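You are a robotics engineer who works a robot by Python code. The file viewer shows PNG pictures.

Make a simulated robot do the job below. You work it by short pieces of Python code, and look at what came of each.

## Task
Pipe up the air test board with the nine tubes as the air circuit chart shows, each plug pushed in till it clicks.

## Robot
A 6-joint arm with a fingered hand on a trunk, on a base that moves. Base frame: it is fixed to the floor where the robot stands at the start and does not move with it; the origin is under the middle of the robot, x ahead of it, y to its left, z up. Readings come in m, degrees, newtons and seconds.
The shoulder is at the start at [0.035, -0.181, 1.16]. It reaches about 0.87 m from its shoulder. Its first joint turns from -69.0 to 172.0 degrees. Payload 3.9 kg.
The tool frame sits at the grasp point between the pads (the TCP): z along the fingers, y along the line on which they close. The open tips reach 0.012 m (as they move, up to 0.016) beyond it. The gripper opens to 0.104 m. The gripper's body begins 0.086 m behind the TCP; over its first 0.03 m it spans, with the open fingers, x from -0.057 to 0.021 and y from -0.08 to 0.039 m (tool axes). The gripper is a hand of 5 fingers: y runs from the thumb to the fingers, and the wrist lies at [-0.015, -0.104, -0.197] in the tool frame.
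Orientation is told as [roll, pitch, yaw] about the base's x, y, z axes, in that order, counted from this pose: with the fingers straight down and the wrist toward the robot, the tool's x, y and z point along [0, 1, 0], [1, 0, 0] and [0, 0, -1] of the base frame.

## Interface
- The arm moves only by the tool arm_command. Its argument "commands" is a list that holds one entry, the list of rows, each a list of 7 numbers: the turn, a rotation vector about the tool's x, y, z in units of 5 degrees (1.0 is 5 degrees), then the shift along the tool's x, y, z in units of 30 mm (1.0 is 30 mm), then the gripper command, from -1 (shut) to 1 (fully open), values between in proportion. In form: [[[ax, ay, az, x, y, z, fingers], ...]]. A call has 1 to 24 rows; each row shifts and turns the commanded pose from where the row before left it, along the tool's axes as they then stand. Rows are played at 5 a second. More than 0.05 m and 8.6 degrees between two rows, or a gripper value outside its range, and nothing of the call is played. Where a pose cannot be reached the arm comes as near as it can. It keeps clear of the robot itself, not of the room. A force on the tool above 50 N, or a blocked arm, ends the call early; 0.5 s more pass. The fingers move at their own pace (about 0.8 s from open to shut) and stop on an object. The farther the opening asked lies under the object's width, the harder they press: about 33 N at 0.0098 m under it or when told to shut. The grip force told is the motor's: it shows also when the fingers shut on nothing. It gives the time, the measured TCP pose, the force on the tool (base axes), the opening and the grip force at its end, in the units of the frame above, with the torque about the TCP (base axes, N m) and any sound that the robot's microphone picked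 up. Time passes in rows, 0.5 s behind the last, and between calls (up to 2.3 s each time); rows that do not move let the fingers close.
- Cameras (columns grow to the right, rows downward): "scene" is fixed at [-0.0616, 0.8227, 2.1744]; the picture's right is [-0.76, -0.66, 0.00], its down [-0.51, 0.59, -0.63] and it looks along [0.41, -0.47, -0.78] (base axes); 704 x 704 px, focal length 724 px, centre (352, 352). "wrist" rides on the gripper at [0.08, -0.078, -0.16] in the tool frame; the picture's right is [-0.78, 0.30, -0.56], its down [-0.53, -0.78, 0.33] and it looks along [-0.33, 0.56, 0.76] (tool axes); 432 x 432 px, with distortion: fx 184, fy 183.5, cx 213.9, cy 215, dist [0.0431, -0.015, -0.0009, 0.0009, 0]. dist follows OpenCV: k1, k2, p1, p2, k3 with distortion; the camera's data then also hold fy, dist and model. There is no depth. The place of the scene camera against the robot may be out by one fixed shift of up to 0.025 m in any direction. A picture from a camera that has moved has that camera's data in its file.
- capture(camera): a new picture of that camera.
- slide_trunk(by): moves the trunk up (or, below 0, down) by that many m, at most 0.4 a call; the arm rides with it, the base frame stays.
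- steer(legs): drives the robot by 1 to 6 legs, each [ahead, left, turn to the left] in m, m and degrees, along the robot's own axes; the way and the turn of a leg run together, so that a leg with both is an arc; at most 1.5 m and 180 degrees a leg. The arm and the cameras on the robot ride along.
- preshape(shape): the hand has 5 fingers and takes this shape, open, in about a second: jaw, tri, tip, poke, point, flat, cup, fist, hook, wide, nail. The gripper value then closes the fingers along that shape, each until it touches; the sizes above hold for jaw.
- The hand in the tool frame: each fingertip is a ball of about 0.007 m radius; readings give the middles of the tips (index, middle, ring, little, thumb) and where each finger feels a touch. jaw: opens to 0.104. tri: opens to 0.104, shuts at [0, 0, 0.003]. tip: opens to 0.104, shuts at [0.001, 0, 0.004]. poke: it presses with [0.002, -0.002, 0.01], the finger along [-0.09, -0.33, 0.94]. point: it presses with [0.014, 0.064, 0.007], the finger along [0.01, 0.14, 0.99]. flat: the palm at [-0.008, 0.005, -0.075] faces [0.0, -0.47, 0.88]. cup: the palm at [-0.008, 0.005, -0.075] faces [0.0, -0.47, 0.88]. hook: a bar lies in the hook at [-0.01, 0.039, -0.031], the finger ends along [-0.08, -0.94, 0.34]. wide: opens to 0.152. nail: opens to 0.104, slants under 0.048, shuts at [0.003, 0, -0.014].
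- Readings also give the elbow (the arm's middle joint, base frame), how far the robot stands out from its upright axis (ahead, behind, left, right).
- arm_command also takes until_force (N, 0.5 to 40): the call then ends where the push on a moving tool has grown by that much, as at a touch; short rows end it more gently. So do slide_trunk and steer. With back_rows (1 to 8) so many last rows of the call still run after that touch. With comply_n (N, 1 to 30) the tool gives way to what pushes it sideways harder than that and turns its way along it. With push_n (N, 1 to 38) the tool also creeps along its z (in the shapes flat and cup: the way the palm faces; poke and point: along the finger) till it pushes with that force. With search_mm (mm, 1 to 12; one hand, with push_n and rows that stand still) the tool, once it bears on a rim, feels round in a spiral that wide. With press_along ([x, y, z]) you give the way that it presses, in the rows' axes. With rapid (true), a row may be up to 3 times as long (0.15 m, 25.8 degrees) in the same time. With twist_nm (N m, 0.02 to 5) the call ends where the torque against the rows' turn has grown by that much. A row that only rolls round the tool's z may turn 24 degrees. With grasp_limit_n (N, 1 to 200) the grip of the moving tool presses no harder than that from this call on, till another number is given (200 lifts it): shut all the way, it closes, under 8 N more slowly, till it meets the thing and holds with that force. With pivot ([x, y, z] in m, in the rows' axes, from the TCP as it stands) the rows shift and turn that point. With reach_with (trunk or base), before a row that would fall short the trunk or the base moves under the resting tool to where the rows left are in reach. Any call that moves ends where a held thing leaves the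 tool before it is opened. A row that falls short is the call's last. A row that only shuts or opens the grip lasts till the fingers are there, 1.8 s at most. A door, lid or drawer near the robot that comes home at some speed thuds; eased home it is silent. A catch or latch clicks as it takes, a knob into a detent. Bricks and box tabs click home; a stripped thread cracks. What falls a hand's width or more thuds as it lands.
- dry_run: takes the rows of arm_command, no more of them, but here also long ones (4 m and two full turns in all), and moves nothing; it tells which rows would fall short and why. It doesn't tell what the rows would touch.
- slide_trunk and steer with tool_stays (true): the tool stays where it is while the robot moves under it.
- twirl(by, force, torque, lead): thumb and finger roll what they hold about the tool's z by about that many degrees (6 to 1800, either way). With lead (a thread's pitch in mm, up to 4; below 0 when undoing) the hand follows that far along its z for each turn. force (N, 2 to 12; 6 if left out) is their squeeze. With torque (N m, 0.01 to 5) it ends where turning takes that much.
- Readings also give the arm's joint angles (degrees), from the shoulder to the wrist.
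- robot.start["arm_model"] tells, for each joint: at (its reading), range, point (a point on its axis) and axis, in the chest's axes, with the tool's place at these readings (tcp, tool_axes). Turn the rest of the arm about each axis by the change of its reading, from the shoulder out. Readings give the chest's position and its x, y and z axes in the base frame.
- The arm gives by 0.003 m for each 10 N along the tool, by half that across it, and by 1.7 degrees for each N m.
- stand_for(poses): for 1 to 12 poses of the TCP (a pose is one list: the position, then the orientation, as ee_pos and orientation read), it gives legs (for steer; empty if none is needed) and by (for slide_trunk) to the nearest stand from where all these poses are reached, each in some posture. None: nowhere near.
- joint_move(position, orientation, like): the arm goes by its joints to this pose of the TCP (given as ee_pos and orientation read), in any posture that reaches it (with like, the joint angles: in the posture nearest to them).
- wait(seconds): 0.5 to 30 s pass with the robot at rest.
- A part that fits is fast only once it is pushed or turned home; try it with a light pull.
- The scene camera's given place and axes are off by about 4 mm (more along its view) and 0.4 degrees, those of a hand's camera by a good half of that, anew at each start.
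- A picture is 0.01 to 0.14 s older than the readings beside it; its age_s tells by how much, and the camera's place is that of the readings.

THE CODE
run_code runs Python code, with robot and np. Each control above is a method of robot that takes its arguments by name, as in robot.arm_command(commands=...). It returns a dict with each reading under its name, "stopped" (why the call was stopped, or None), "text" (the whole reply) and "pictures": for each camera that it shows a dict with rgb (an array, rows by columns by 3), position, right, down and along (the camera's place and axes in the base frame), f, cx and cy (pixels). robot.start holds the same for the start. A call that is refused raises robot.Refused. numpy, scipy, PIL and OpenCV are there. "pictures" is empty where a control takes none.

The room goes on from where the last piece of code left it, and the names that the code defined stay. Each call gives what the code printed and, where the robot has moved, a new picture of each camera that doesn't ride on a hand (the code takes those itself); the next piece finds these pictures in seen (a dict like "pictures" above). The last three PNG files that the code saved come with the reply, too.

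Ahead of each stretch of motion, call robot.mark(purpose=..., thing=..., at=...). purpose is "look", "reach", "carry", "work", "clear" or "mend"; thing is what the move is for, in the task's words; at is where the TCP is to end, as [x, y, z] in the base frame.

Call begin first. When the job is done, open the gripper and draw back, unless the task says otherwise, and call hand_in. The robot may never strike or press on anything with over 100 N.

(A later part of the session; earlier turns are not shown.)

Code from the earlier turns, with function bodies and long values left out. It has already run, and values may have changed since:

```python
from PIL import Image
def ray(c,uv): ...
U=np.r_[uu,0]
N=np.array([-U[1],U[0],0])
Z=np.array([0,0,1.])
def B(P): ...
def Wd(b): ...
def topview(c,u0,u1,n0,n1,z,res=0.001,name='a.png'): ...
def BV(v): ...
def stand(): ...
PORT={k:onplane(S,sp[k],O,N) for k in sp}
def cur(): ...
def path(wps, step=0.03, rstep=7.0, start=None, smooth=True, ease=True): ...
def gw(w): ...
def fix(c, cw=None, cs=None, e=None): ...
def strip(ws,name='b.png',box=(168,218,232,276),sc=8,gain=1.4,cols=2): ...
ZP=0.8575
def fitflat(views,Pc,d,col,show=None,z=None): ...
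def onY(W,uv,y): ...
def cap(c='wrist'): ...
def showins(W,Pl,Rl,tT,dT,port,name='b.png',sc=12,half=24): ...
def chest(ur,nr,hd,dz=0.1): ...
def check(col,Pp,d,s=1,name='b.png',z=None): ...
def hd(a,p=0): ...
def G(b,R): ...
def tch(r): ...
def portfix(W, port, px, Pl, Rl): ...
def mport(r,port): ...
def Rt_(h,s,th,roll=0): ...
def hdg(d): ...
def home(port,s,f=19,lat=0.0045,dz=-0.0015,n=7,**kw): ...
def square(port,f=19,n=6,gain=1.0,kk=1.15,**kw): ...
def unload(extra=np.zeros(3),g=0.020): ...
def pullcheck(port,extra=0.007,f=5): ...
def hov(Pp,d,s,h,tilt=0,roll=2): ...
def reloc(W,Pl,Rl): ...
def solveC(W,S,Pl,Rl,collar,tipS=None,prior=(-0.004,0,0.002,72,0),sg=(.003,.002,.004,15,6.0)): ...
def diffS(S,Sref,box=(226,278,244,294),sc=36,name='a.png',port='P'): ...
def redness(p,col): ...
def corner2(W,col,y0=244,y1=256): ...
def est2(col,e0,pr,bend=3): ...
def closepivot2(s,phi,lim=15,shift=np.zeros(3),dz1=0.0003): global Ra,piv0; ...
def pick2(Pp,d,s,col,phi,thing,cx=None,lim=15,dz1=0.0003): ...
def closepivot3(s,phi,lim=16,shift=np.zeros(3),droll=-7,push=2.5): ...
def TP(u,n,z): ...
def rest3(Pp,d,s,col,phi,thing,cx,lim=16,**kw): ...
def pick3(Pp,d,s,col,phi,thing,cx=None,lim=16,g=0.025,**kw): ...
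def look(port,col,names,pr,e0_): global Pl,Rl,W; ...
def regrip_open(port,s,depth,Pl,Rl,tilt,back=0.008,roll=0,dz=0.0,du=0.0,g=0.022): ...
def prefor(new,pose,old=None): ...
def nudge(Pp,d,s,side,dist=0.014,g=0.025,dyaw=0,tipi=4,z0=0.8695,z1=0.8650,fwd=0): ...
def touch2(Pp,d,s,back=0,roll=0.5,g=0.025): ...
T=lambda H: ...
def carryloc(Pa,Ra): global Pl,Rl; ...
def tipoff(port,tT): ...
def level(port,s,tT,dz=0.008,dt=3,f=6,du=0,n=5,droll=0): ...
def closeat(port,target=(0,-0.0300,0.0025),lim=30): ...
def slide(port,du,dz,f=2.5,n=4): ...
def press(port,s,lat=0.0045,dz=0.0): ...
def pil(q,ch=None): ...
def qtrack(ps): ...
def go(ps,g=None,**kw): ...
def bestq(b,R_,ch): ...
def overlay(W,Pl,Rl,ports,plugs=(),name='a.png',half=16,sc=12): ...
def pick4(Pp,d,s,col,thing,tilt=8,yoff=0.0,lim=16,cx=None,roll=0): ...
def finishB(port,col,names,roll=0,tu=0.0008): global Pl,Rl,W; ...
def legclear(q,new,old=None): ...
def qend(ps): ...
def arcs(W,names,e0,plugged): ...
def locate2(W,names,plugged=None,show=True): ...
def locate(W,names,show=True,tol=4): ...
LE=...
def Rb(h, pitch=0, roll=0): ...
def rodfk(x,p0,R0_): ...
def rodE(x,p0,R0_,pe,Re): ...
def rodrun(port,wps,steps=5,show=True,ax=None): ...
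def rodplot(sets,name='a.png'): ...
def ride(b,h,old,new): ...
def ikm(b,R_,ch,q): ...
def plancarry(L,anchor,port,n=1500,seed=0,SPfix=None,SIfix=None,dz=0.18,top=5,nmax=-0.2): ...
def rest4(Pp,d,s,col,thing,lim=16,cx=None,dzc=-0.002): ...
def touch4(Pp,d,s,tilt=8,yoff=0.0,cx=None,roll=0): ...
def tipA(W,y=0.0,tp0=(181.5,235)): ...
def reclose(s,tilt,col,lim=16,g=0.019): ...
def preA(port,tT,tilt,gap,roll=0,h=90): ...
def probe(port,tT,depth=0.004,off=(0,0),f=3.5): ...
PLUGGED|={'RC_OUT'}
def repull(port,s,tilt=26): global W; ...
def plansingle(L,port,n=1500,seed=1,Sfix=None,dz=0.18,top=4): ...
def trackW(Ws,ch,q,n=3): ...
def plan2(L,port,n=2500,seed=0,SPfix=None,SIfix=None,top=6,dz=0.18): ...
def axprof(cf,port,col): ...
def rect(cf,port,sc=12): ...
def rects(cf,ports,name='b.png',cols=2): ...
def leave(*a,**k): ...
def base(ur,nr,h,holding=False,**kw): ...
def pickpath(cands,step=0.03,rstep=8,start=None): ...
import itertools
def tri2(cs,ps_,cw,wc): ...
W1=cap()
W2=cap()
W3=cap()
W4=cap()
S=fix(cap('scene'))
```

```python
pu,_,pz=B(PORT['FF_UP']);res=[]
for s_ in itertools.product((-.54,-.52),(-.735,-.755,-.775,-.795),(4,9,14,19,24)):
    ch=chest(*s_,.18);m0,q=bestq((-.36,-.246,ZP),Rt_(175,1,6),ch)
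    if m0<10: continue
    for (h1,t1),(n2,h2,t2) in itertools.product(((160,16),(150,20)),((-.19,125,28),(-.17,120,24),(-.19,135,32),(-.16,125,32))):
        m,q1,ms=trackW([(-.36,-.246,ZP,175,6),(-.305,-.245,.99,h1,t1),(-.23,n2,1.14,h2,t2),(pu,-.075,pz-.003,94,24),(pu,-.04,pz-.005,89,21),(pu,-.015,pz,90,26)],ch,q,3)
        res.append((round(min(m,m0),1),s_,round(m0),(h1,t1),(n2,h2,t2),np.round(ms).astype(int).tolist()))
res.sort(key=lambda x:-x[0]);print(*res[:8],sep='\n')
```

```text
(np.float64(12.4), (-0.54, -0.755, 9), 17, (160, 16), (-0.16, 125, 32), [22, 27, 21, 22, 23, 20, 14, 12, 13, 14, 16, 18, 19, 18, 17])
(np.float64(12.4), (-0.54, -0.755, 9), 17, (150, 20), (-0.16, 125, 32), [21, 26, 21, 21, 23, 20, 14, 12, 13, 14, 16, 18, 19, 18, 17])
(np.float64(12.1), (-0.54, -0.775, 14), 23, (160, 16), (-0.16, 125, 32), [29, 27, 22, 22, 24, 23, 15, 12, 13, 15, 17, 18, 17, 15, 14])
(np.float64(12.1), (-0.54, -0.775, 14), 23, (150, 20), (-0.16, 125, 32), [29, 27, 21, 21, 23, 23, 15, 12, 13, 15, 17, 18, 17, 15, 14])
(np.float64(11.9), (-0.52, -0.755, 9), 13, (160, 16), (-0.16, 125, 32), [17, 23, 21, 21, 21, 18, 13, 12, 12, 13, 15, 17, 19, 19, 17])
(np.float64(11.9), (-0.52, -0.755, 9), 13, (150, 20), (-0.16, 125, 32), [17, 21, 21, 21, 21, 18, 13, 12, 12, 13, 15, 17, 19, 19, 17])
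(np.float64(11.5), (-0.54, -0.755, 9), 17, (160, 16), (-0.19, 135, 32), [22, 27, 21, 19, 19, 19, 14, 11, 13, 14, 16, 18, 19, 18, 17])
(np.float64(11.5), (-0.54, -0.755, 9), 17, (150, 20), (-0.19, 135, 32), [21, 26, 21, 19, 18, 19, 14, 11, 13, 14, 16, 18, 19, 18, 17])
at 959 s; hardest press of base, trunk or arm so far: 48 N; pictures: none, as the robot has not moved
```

```python
def onZ(c,px,z):
    o,dd=ray(c,px);return B(o+dd*(z-o[2])/dd[2])
print('card corners',onZ(S,(202,413),.85),onZ(S,(72,578),.85))
NEW=(-.535,-.758,9.0);Pp=Wd([-.360,-.246,ZP]);d=hd(175)
P,R=cur();p0=(P-0.001*N+0.002*Z,R)
o=pickpath([[(P-0.014*N+0.03*Z,R),(.155,-.10,1.245,h1,t1),(.125,n2,z2,h2,t2)] for h1,t1,n2,z2,h2,t2 in itertools.product((112,),(32,),(-.16,),(1.235,),(122,130),(32,38))],start=p0)
print(ride(o[3][-1][:3],o[3][-1][3],stand(),np.array(NEW)))
assert o[0]>=8 and o[1]>.14
wps=[G(w[:3],Rt_(w[3],1,w[4])) for w in o[3][1:]]
r=leave(wps,'yellow tube plug (from 2B)',Pp,g=0.025);assert not r['stopped']
W0=cap();Image.fromarray(W0['rgb']).resize((864,864),Image.BICUBIC).save('a.png')
```

```text
card corners [-0.3495 -0.0908  0.85  ] [-0.7694 -0.0919  0.85  ]
(14, 0.279, 13) [(0.155, -0.1, 1.245, 112, 32), (0.125, -0.16, 1.235, 130, 38)] 8
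(13, 0.307, 12) [(0.155, -0.1, 1.245, 112, 32), (0.125, -0.16, 1.235, 122, 38)] 8
(11, 0.307, 12) [(0.155, -0.1, 1.245, 112, 32), (0.125, -0.16, 1.235, 130, 32)] 8
((np.float64(-0.256), np.float64(-0.147), 1.235), np.float64(137.56773357808802))
10 rows; margins [20, 21, 23, 22, 20, 17, 15, 14, 16, 18] q2 min 9 err 0.1
t 961.8 B [ 0.131  -0.1622  1.2379] o [37.8, 0.0, -36.2] F(u,n,z) [0.5 0.7 0.1] w 0.0264 ff 0.0 q [ 36  34 113  23 -97  72] | stop: None {"joints allow a turn about the tool's z of": [20.0, -150.0], 'hardest press of base, trunk or arm so far': '48 N', 'stops so far': 2}
at 962 s; hardest press of base, trunk or arm so far: 48 N; pictures: scene, a.png
```

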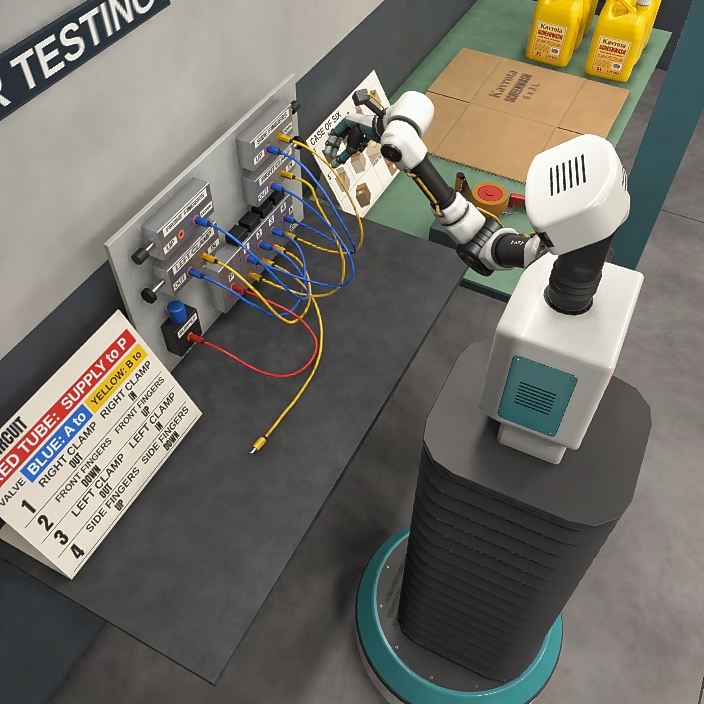

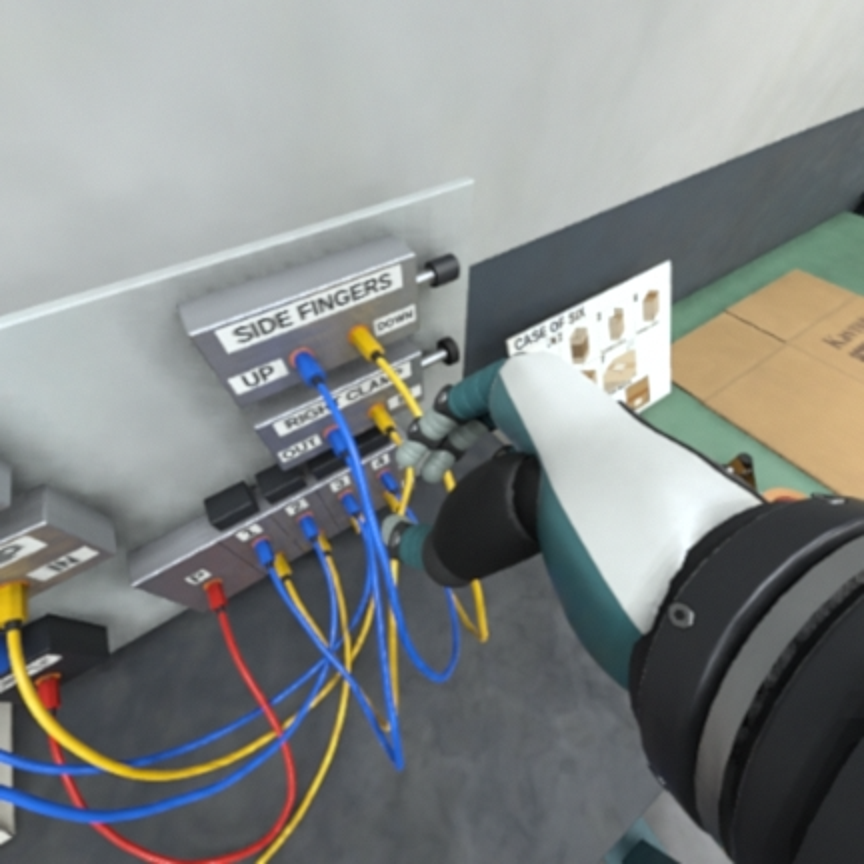

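```python
r=base(*NEW);assert not r['stopped']
W1=cap()
end=hov(Pp,d,1,0.075,8,0)
o=pickpath([[(-.315,n1,z1,h1,t1),end] for n1,z1,h1,t1 in itertools.product((-.21,),(1.08,),(152,160),(20,26))])
assert o[0]>=8
r=go(o[4],gw(0.025));W2=cap();Pp,d=fitflat([W2],Pp,d,'y',show='b.png');print(B(Pp),hdg(d))
Image.fromarray(W1['rgb']).resize((864,864),Image.BICUBIC).save('a.png')
```

```text
t 964.4 B [-0.2547 -0.1501  1.2389] o [37.7, 0.0, -28.2] F(u,n,z) [-0.9 -0.4  0.8] w 0.0264 ff 0.1 q [ 36  34 113  24 -97  71] | stop: None {'hardest press of base, trunk or arm so far': '48 N', 'stops so far': 2}
stand [-0.5333 -0.7596  9.3323]
(18, 0.558, 6) [(-0.315, -0.21, 1.08, 152, 20)] 13
(19, 0.549, 7) [(-0.315, -0.21, 1.08, 152, 26)] 13
(18, 0.551, 5) [(-0.315, -0.21, 1.08, 160, 20)] 13
t 968.0 B [-0.3598 -0.2446  0.937 ] o [8.2, -0.1, 8.8] F(u,n,z) [0.2 0.  0.4] w 0.0264 ff 0.0 q [  7   6 109   3 -78  18] | stop: None {"joints allow a turn about the tool's z of": [100.0, -120.0], 'hardest press of base, trunk or arm so far': '48 N', 'stops so far': 2}
[-0.361  -0.2442  0.8575] 172.5954678753596
at 968 s; hardest press of base, trunk or arm so far: 48 N; pictures: scene, b.png, a.png
```

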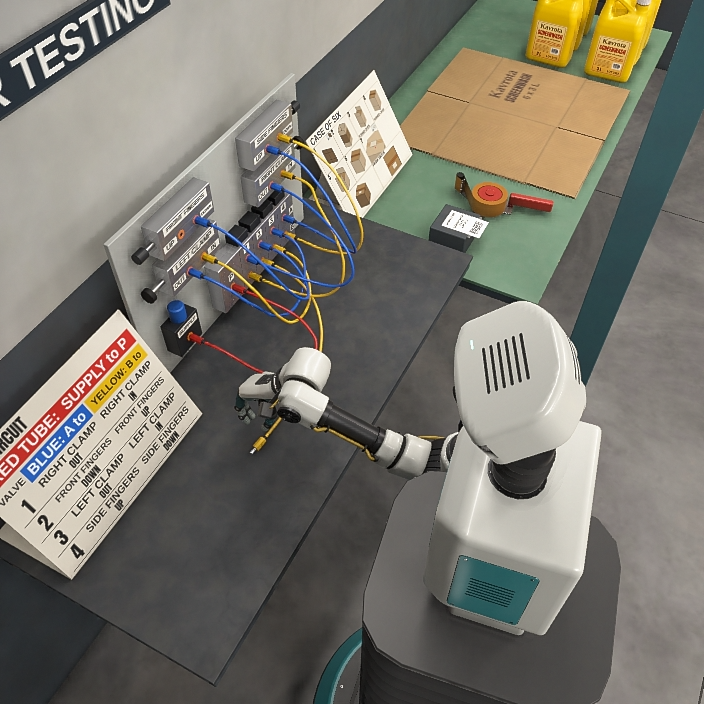

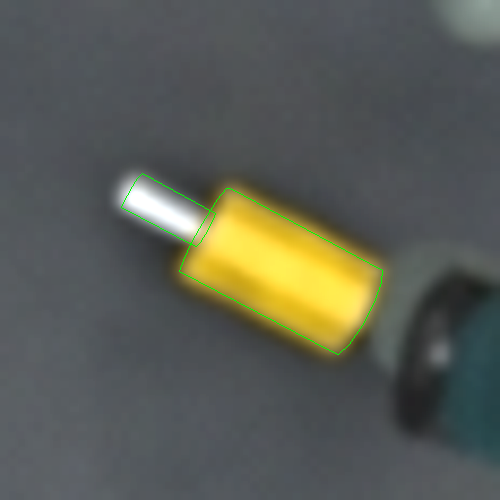

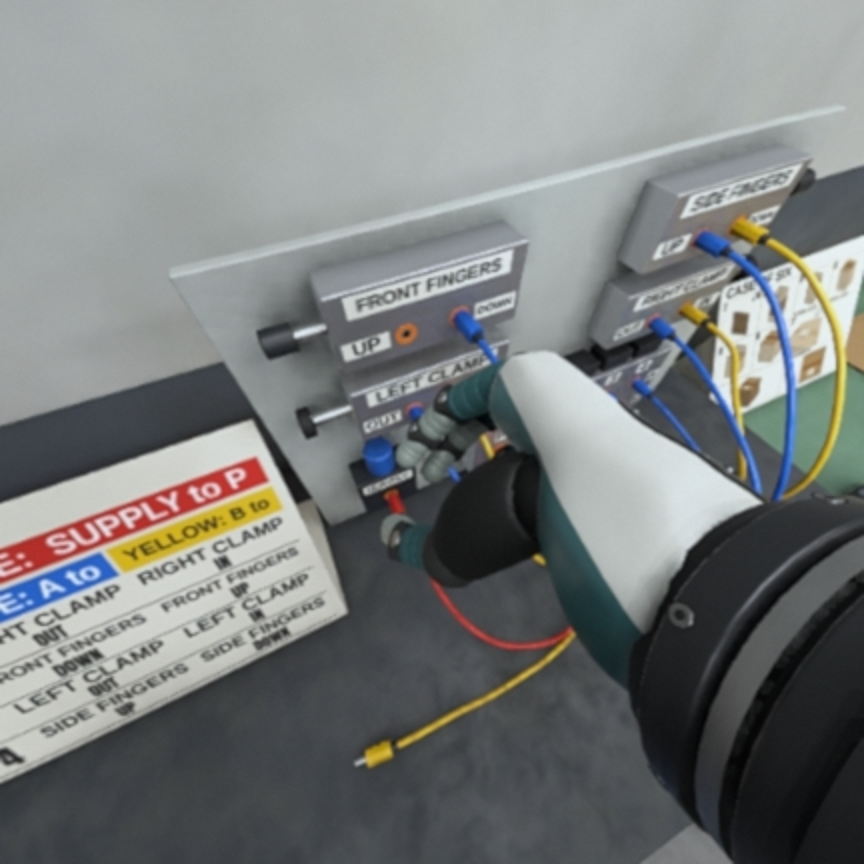

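```python
r=go(path([hov(Pp,d,1,0.016,6,0)],step=0.02,rstep=6),gw(0.025))
W,Pp,d=check('y',Pp,d,1,name='c.png');print(B(Pp),hdg(d))
touch4(Pp,d,1,tilt=5.5)
ws=rest4(Pp,d,1,'y','yellow tube plug (from 2B)',cx=-0.0005)
tp,an=tipA(ws[-1],-0.003)
```

```text
t 969.0 B [-0.3598 -0.2437  0.8777] o [5.7, 0.0, 6.3] F(u,n,z) [-0.7 -0.1  0.2] w 0.0264 ff 0.1 q [  6   3 100  -4 -68  19] | stop: None {"joints allow a turn about the tool's z of": [120.0, -180.0], 'hardest press of base, trunk or arm so far': '48 N', 'stops so far': 2}
   plug vs pinch: fwd -0.0013 y -0.0007 up -0.0158 yaw -2.6
[-0.3607 -0.2449  0.8575] 175.29780613922708
touch z 0.8630 w 26.3 ff 0.1 F [-0.   0.7  1.3] stopped in row 4: the force on the tool changed by 
   tips [[9.1, 20.3, 3.4], [-9.4, 20.0, 4.1], [0.4, -20.8, 3.1]] touch [None, [-4.0, -1.4, 7.6], None]
   in hand c [-0.7 -1.8  5.5] theta 5.8 yaw 4.3 world pitch -0.0
close z 0.8622 w 12.5 ff 5.1 F [0.3 1.3 3. ]  
   tips [[8.2, 11.5, 4.1], [-7.2, 12.5, 3.1], [0.1, -15.0, 3.3]] touch [[1.0, -5.1, 0.4], [-4.0, -3.3, 6.1], [-0.1, 6.0, -0.3]]
firm z 0.8660 w 10.0 ff 16.0 F [ 0.5 -0.4 -0.3]  
   tips [[8.0, 10.2, 3.9], [-8.4, 10.7, 4.0], [0.2, -14.4, 1.2]] touch [[-0.2, -4.8, 0.3], [-0.6, -4.2, 0.0], [-0.4, 5.1, 0.2]]
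   stem [180.41 236.46] 26.9 [26.3 -3.   7.9]
at 973 s; hardest press of base, trunk or arm so far: 48 N; pictures: scene, c.png, a.png, b.png
```

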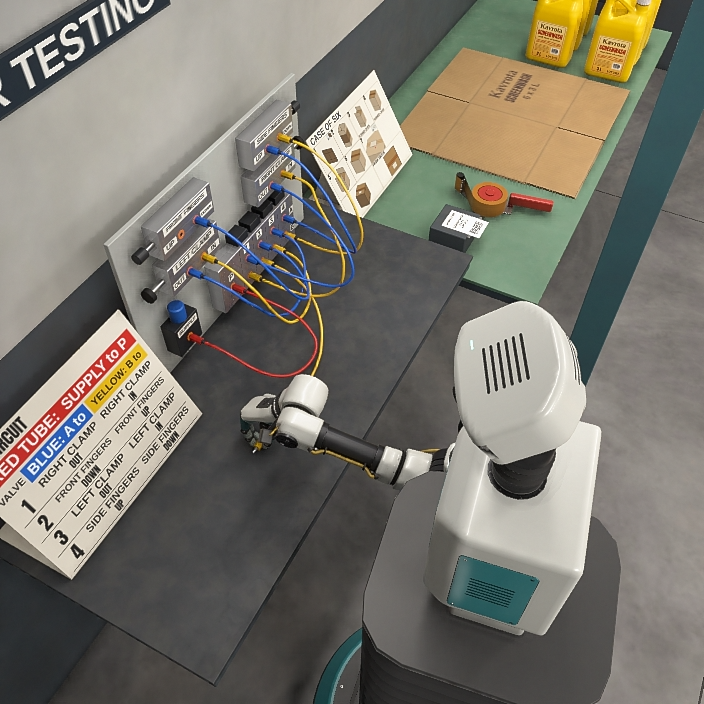

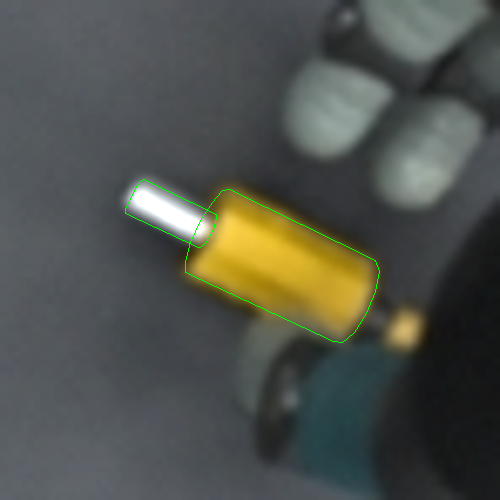

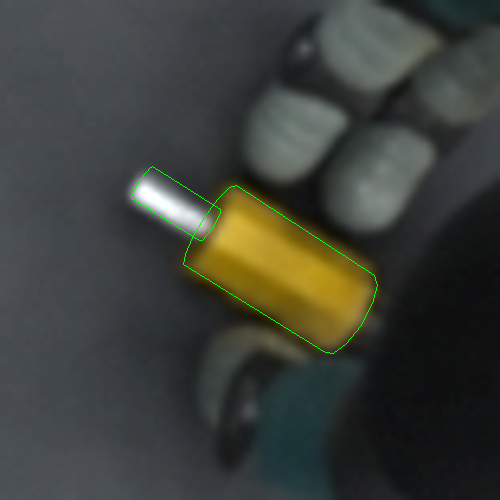

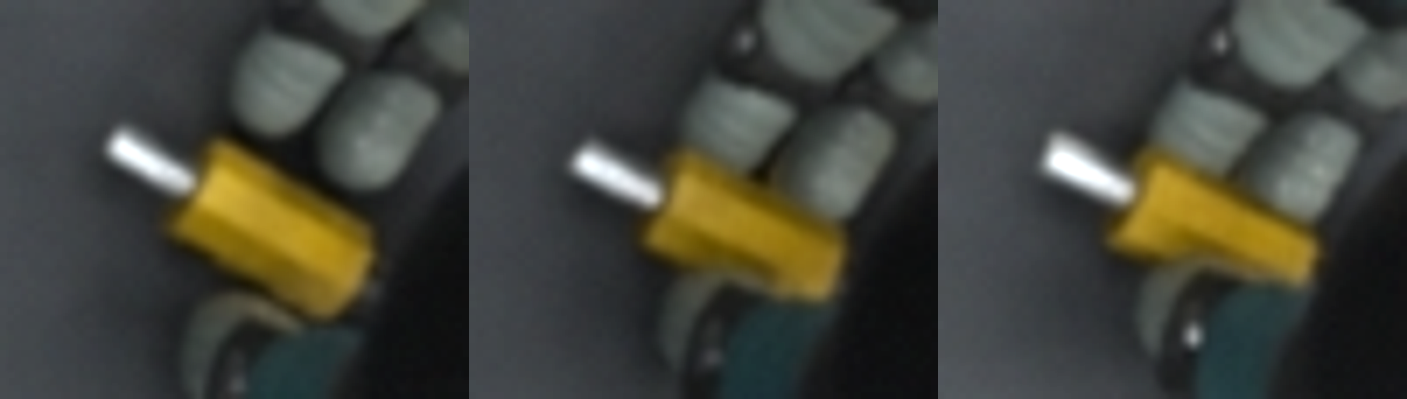

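```python
tT=onY(ws[-1],(180.3,235.6),-0.0025);print(tT);P,R=cur()
robot.mark(purpose='carry',thing='yellow tube plug (from 2B) to FRONT FINGERS UP',at=(PORT['FF_UP']-0.04*N).tolist())
o=pickpath([[(P+0.028*Z+0.004*U-0.002*N,R),(-.30,-.25,.99,h1,16),(-.228,n2,1.135,h2,t2)] for h1,n2,h2,t2 in itertools.product((160,),(-.165,-.18),(125,132),(30,))],step=0.022,rstep=5)
assert o[0]>=8
ps1=o[4];wp=[o[3][0]]+[G(w[:3],Rt_(w[3],1,w[4])) for w in o[3][1:]]
ps=path(wp+[preA('FF_UP',tT,24,0.042,0,96),preA('FF_UP',tT,21,0.014,0,89)],step=0.022,rstep=5);tr=qtrack(ps);print(len(ps),[t[2] for t in tr])
r=go(ps,-1);tch(r);W=cap();tp,an=tipA(W,-0.002)
Pl,Rl=cur();Pl=Pl+0.0008*N;print(tipoff('FF_UP',tT))
dT=(tT-np.array([0,-.0005,.004]))/np.linalg.norm(tT-np.array([0,-.0005,.004]))
showins(W,Pl,Rl,tT,dT,'FF_UP');overlay(W,Pl,Rl,['FF_UP','FF_DOWN','LC_OUT','LC_IN'],['FF_DOWN','LC_OUT','LC_IN'],half=20,sc=8)
```

```text
[ 0.0269 -0.0025  0.0074]
(20, 0.541, 6) [(-0.3, -0.25, 0.99, 160, 16), (-0.228, -0.165, 1.135, 125, 30)] 16
(23, 0.527, 6) [(-0.3, -0.25, 0.99, 160, 16), (-0.228, -0.165, 1.135, 132, 30)] 16
(18, 0.535, 6) [(-0.3, -0.25, 0.99, 160, 16), (-0.228, -0.18, 1.135, 125, 30)] 16
24 [27, 28, 31, 34, 31, 28, 26, 25, 25, 26, 26, 26, 24, 23, 21, 19, 17, 16, 16, 16, 17, 18, 20, 19]
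t 978.4 B [-0.1958 -0.0412  1.2065] o [21.2, -0.3, -76.8] F(u,n,z) [ 0.   1.  -0.4] w 0.01 ff 16.2 q [ 69  10  46 -34 -94  89] | stop: None {'touch': [[0.0095, 0.0055, 0.0046], [-0.008, 0.0073, 0.0047], None, None, [0.0002, -0.0093, 0.0022]], "joints allow a turn about the tool's z of": [20.0, -160.0], 'hardest press of base, trunk or arm so far': '48 N', 'stops so far': 2}
   tips [[8.7, 10.0, 4.2], [-8.4, 10.7, 4.0], [0.2, -14.4, 1.2]] touch [[0.8, -4.5, 0.4], [0.4, -3.4, 0.7], [0.0, 5.1, 1.0]]
   stem [181.9  234.97] 40.2 [26.3 -2.   5.3]
[ -2.6 -12.6   0.3]
at 978 s; hardest press of base, trunk or arm so far: 48 N; pictures: scene, b.png, a.png
```

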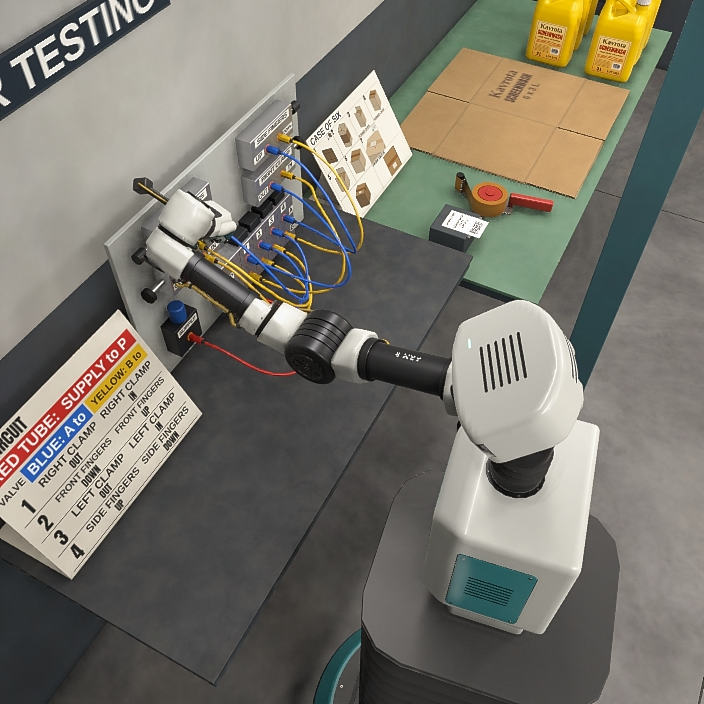

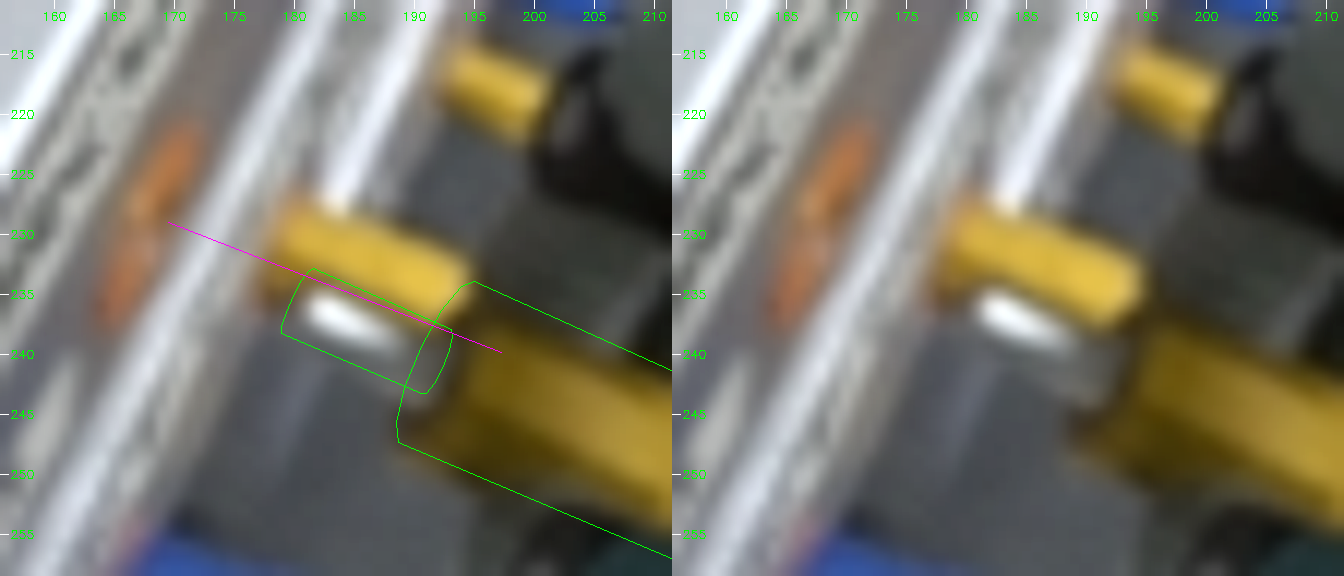

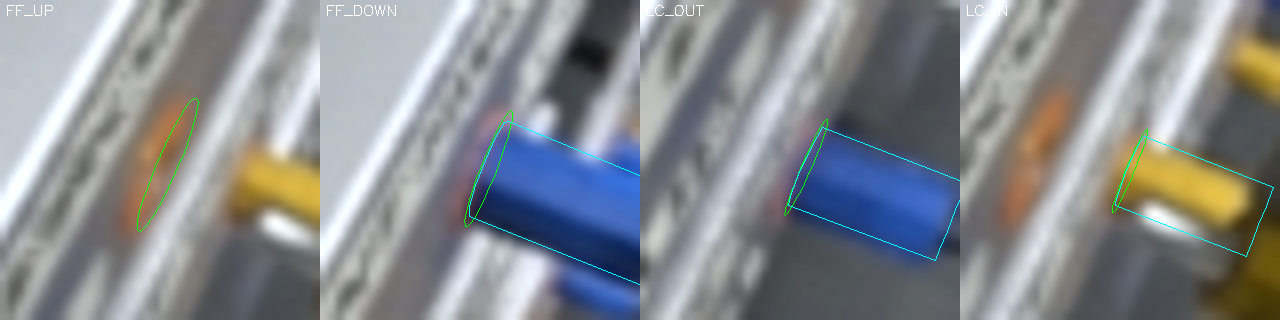

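```python
Pl=portfix(W,'FF_UP',(167.6,229.7),Pl,Rl);print(BV(Pl-cur()[0])*1000)
tT=onY(W,(180.1,236.2),-0.0024);print(tT,tipoff('FF_UP',tT))
robot.mark(purpose='work',thing='yellow tube plug into FRONT FINGERS UP',at=(PORT['FF_UP']-0.022*N).tolist())
r=probe('FF_UP',tT,0.004,(0,0.0))
W=cap();dT=(tT-np.array([0,-.0005,.004]))/np.linalg.norm(tT-np.array([0,-.0005,.004]))
showins(W,Pl,Rl,tT,dT,'FF_UP')
```

```text
[ 1.3018 -0.6889  0.3467]
[ 0.0263 -0.0024  0.0091] [ -1.2 -14.   -1.1]
probe z 1.2069 w 10.0 ff 16.2 F [-0.1 -3.4 -1.7] stopped in row 6: the force on the tool changed by 
   tips [[8.7, 10.0, 4.2], [-10.0, 11.1, 2.6], [0.2, -14.4, 1.2]] touch [[-0.2, -5.0, -0.1], [0.4, -4.7, 1.1], [-0.4, 5.0, 0.5]]
   tip-port [ 0.2  2.3 -0.8]
   tcp-port [  1.  -24.9  -2.1] M_port [ 0.04 -0.02  0.01] o [21.0, -0.4, -76.9] t 980.6 heard None
at 981 s; hardest press of base, trunk or arm so far: 48 N; pictures: scene, b.png
```

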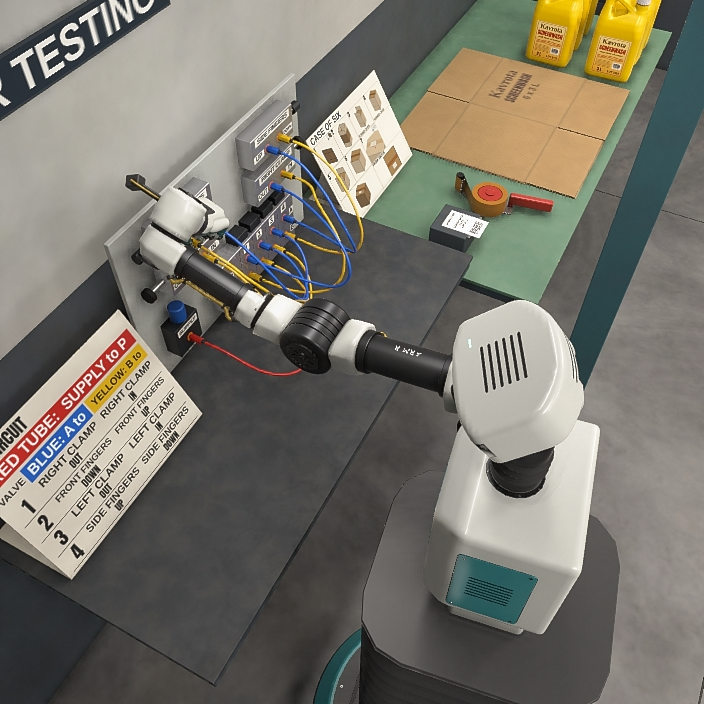

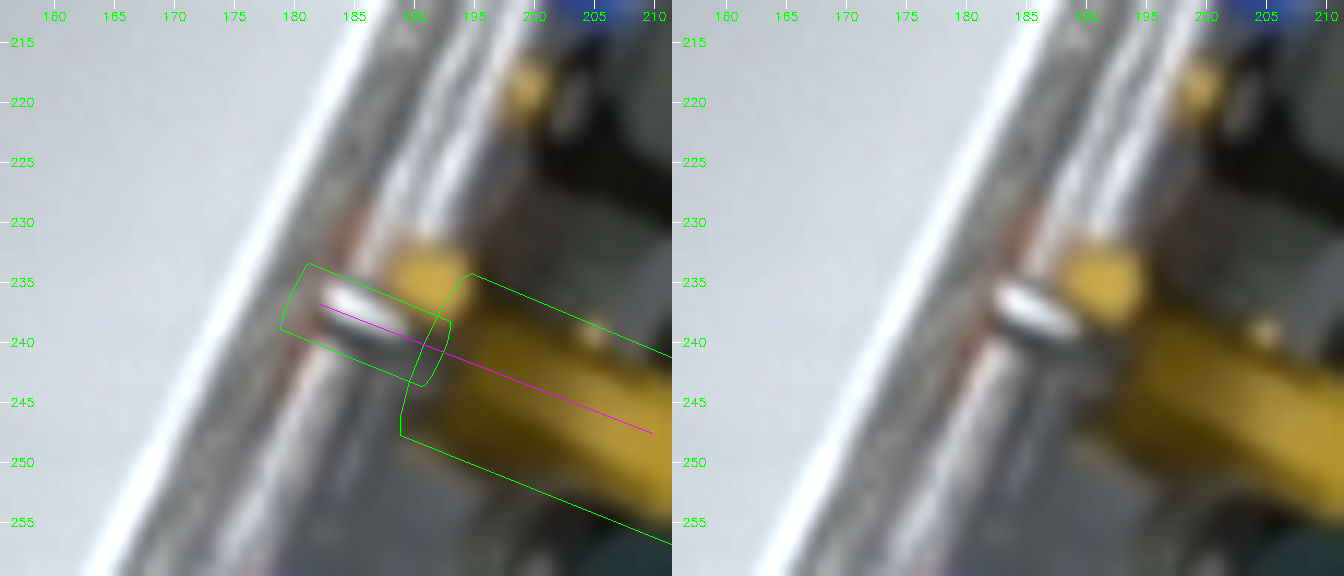

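```python
r=level('FF_UP',1,None,0.008,3,7,n=8,du=-0.0012);print(tipoff('FF_UP',tT));W1=cap()
r=level('FF_UP',1,None,0.0015,2,9,du=-0.0008,n=6);print(tipoff('FF_UP',tT))
W=cap();print(BV(Pl-PORT['FF_UP'])*1000)
strip([W1,W])
```

```text
level z 1.2148 w 9.3 ff 16.1 F [ 2.4 -4.8 -4. ]  
   tips [[7.4, 11.3, 5.0], [-9.2, 10.2, 2.2], [-0.5, -14.6, 3.6]] touch [[0.3, -5.1, 0.8], [0.4, -4.8, 0.3], [-0.7, 5.5, -2.2]]
   tcp-port [  0.9 -22.5   5.8] M_port [ 0.07 -0.01 -0.02] o [23.7, -0.2, -76.8] t 982.5 heard None
[0.1 4.6 8.4]
level z 1.2183 w 8.7 ff 15.9 F [ 0.9 -5.2 -1. ]  
   tips [[9.0, 9.6, 3.8], [-7.8, 9.9, 3.0], [-1.4, -12.5, 3.3]] touch [[-1.5, -4.6, 2.9], [0.9, -4.1, -0.1], [1.4, 4.5, -0.3]]
   tcp-port [ -0.8 -20.8   9.3] M_port [ 0.04 -0.03  0.02] o [25.5, -0.1, -77.1] t 984.4 heard None
[-1.5  6.3 12.7]
[  0.5108 -21.4506   9.6143]
at 984 s; hardest press of base, trunk or arm so far: 48 N; pictures: scene, b.png
```

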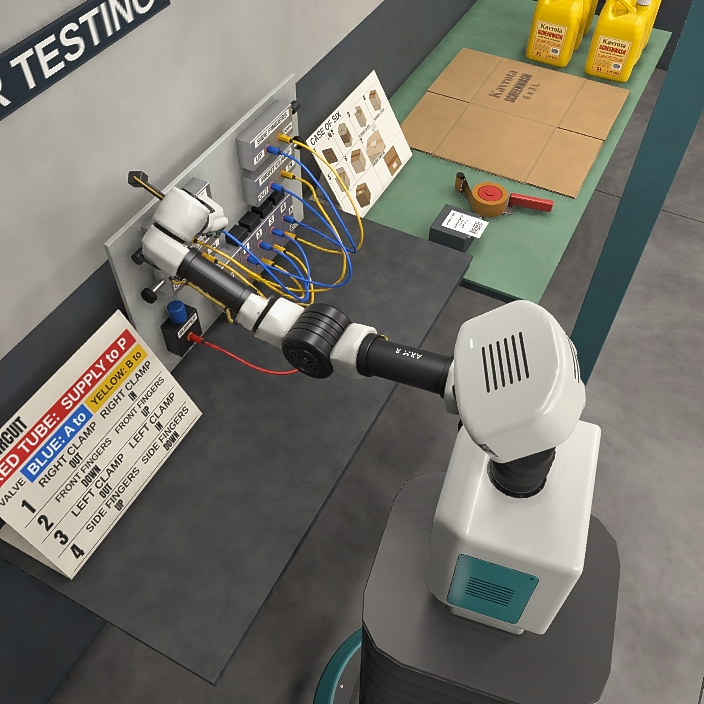

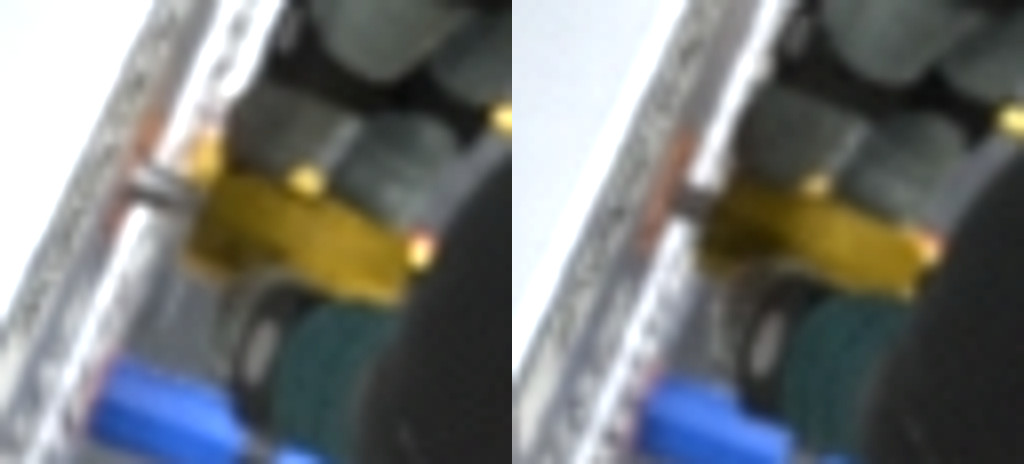

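```python
r=regrip_open('FF_UP',1,0.007,Pl,Rl,26,back=0.0062,dz=0.002)
W=cap();Pl,Rl=cur()
tT_=Rl.T@(PORT['FF_UP']+0.007*N-Pl);showins(W,Pl,Rl,tT_,Rl.T@N,'FF_UP',half=32,sc=9)
```

```text
regrip z 1.2135 w 23.6 ff 0.1 F [ 0.4 -0.1 -0.6]  
   tips [[7.6, 17.2, 3.6], [-8.4, 19.2, 4.8], [-0.2, -19.4, 3.9]] touch [None, None, None]
   tcp-port [ -2.1 -27.5   4.5] M_port [0.04 0.01 0.02] o [26.7, 0.1, -76.1] t 986.0 heard None
at 986 s; hardest press of base, trunk or arm so far: 48 N; pictures: scene, b.png
```

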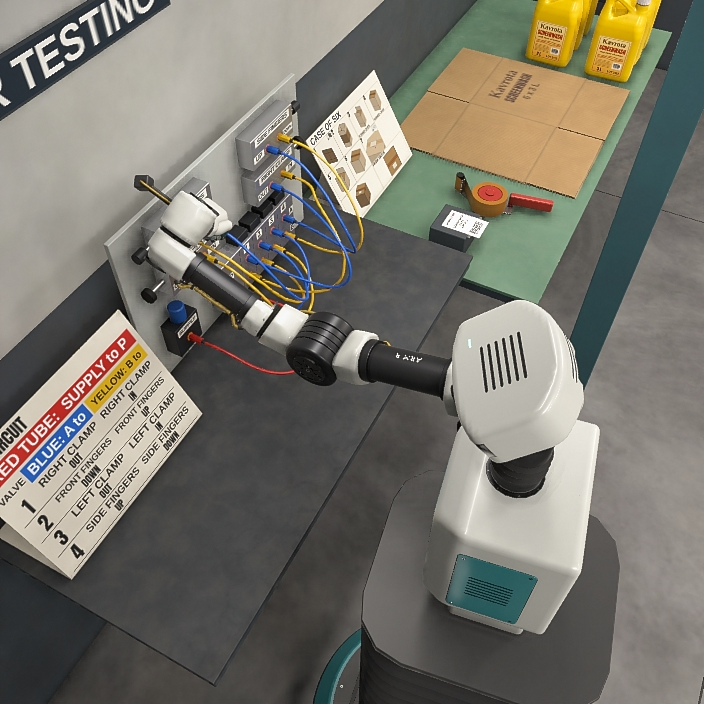

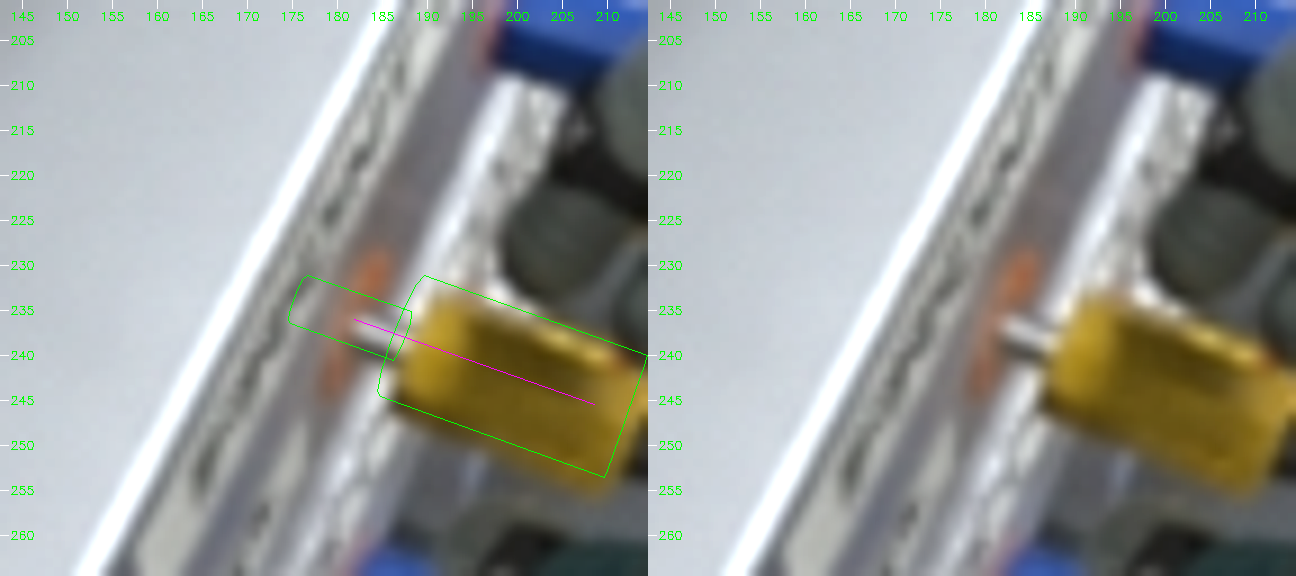

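```python
r=closeat('FF_UP',(-0.0012,-0.0298,0.0052))
W1=cap()
r=home('FF_UP',1,f=25,lat=0.0045,dz=0.0,n=8)
W2=cap();strip([W1,W2],box=(168,218,232,276))
```

```text
close z 1.2153 w 7.6 ff 29.6 F [ 0.9 -4.7  0.7]  
   tips [[2.2, 10.5, 3.8], [-10.2, 8.1, 2.6], [1.7, -9.9, 2.3]] touch [[-0.2, -5.0, 1.2], [3.1, -1.4, 3.8], [-0.8, 3.8, 1.3]]
   tcp-port [  0.6 -31.3   6.3] M_port [ 0.03 -0.02  0.03] o [26.7, 0.1, -76.1] t 987.7 heard None
home z 1.2226 w 1.9 ff 4.8 F [ 5.1 -8.8  9.2]  
   tips [[7.7, 3.5, 3.3], [-8.3, 9.9, 6.3], [-1.3, -6.8, 1.6]] touch [None, [-1.0, -2.8, 0.7], [-2.0, 1.8, 5.3]]
   tcp-port [  0.1 -19.8  13.6] M_port [-0.14 -0.02  0.11] o [26.8, -0.4, -76.3] t 989.5 heard None
at 989 s; hardest press of base, trunk or arm so far: 48 N; pictures: scene, b.png
```

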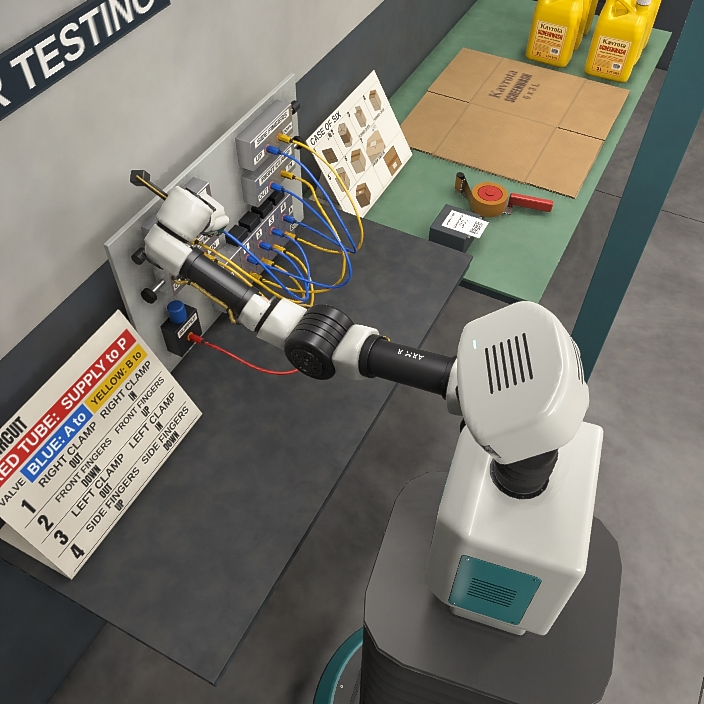

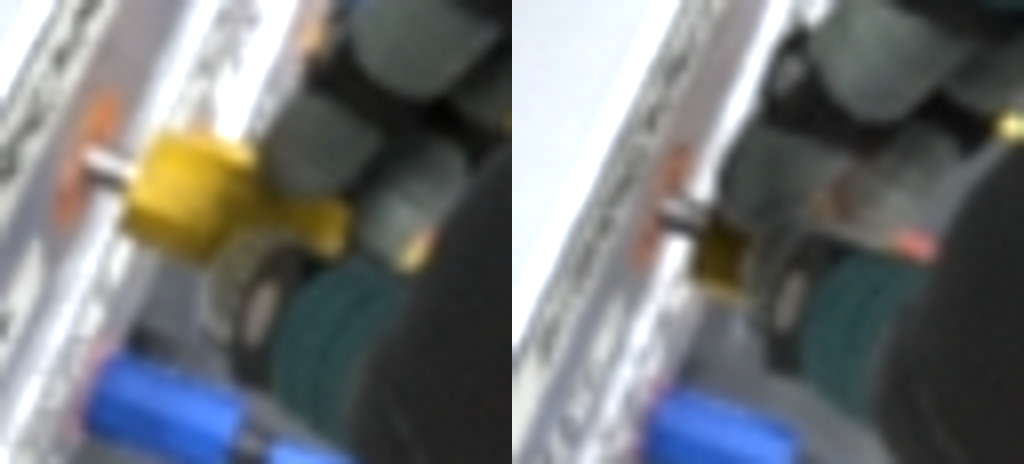

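```python
robot.mark(purpose='mend',thing='yellow tube plug at FRONT FINGERS UP',at=(PORT['FF_UP']-0.028*N).tolist())
r=unload(g=0.025);mport(r,'FF_UP')
R_=Rt_(90,1,26);Pt=PORT['FF_UP']-0.0015*U-0.0282*N+0.0035*Z
r=go(path([(Pt,R_)],step=0.006,rstep=5,ease=False),gw(0.025));mport(r,'FF_UP');tch(r)
W=cap();Pl,Rl=cur()
tT_=Rl.T@(PORT['FF_UP']+0.007*N-Pl);showins(W,Pl,Rl,tT_,Rl.T@N,'FF_UP',half=32,sc=9)
```

```text
open z 1.2191 w 26.3 ff 0.0 F [0.4 0.9 0.5]  
   tips [[8.8, 19.9, 3.4], [-7.9, 19.5, 4.5], [-0.4, -20.1, 2.4]] touch [None, None, None]
   tcp-port [ -1.1 -18.7  10.1] M_port [-0.01  0.01  0.02] o [26.7, -0.1, -76.0] t 991.7 heard None
t 992.6 B [-0.1955 -0.0286  1.2122] o [26.2, -0.2, -76.0] F(u,n,z) [-0.3  0.1 -0.4] w 0.0263 ff 0.1 q [ 68  10  48 -33 -90  91] | stop: None {"joints allow a turn about the tool's z of": [20.0, -160.0], 'hardest press of base, trunk or arm so far': '48 N', 'stops so far': 2}
   tcp-port [ -0.  -28.6   3.2] M_port [ 0.01 -0.01  0.  ] o [26.2, -0.2, -76.0] t 992.6 heard None
   tips [[8.8, 19.9, 3.4], [-7.9, 19.5, 4.5], [-0.4, -20.1, 2.4]] touch [None, None, None]
at 993 s; hardest press of base, trunk or arm so far: 48 N; pictures: scene, b.png
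```

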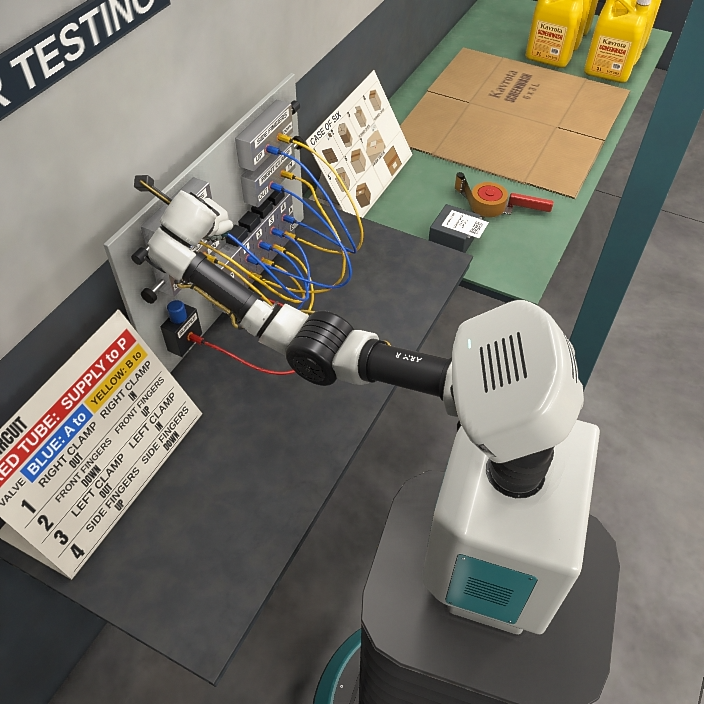

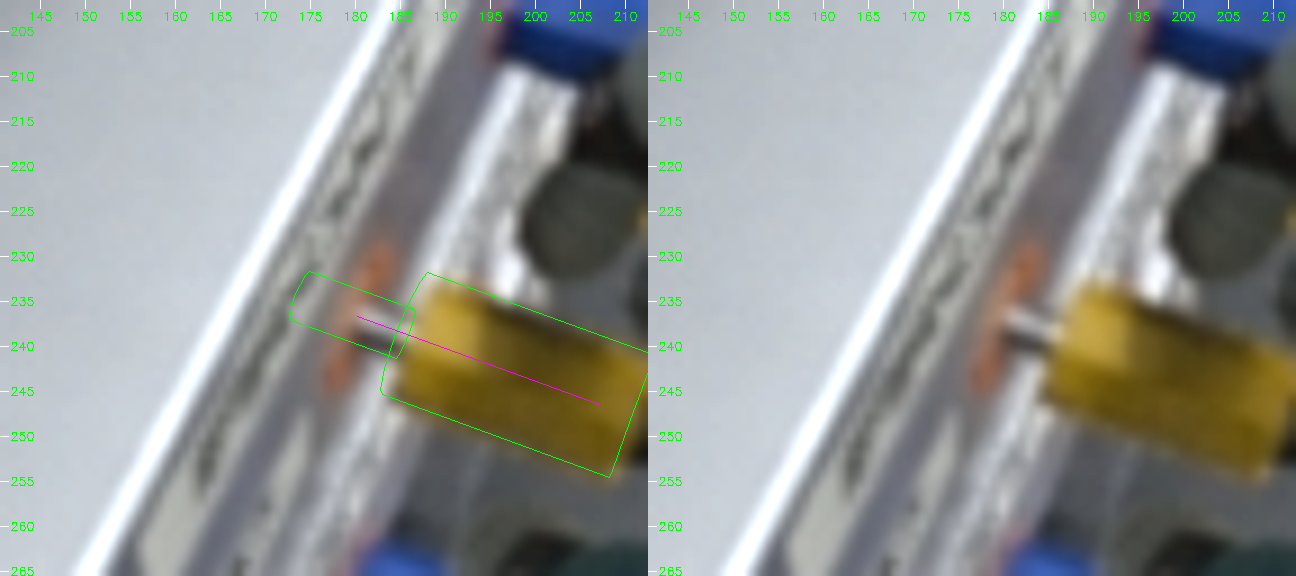

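```python
r=closeat('FF_UP',(-0.0003,-0.0286,0.0032))
W1=cap();strip([W,W1],box=(168,218,232,276))
```

```text
close z 1.2132 w 9.3 ff 29.9 F [ 1.  -2.3  0.5]  
   tips [[4.0, 11.1, 3.9], [-8.0, 10.9, 3.9], [-0.2, -11.8, 1.8]] touch [[1.5, -2.1, 0.5], [0.0, -3.9, 0.4], [0.9, 3.8, -0.4]]
   tcp-port [ -1.2 -29.    4.2] M_port [ 0.01 -0.01  0.01] o [25.8, 0.2, -76.0] t 994.3 heard None
at 994 s; hardest press of base, trunk or arm so far: 48 N; pictures: scene, b.png
```

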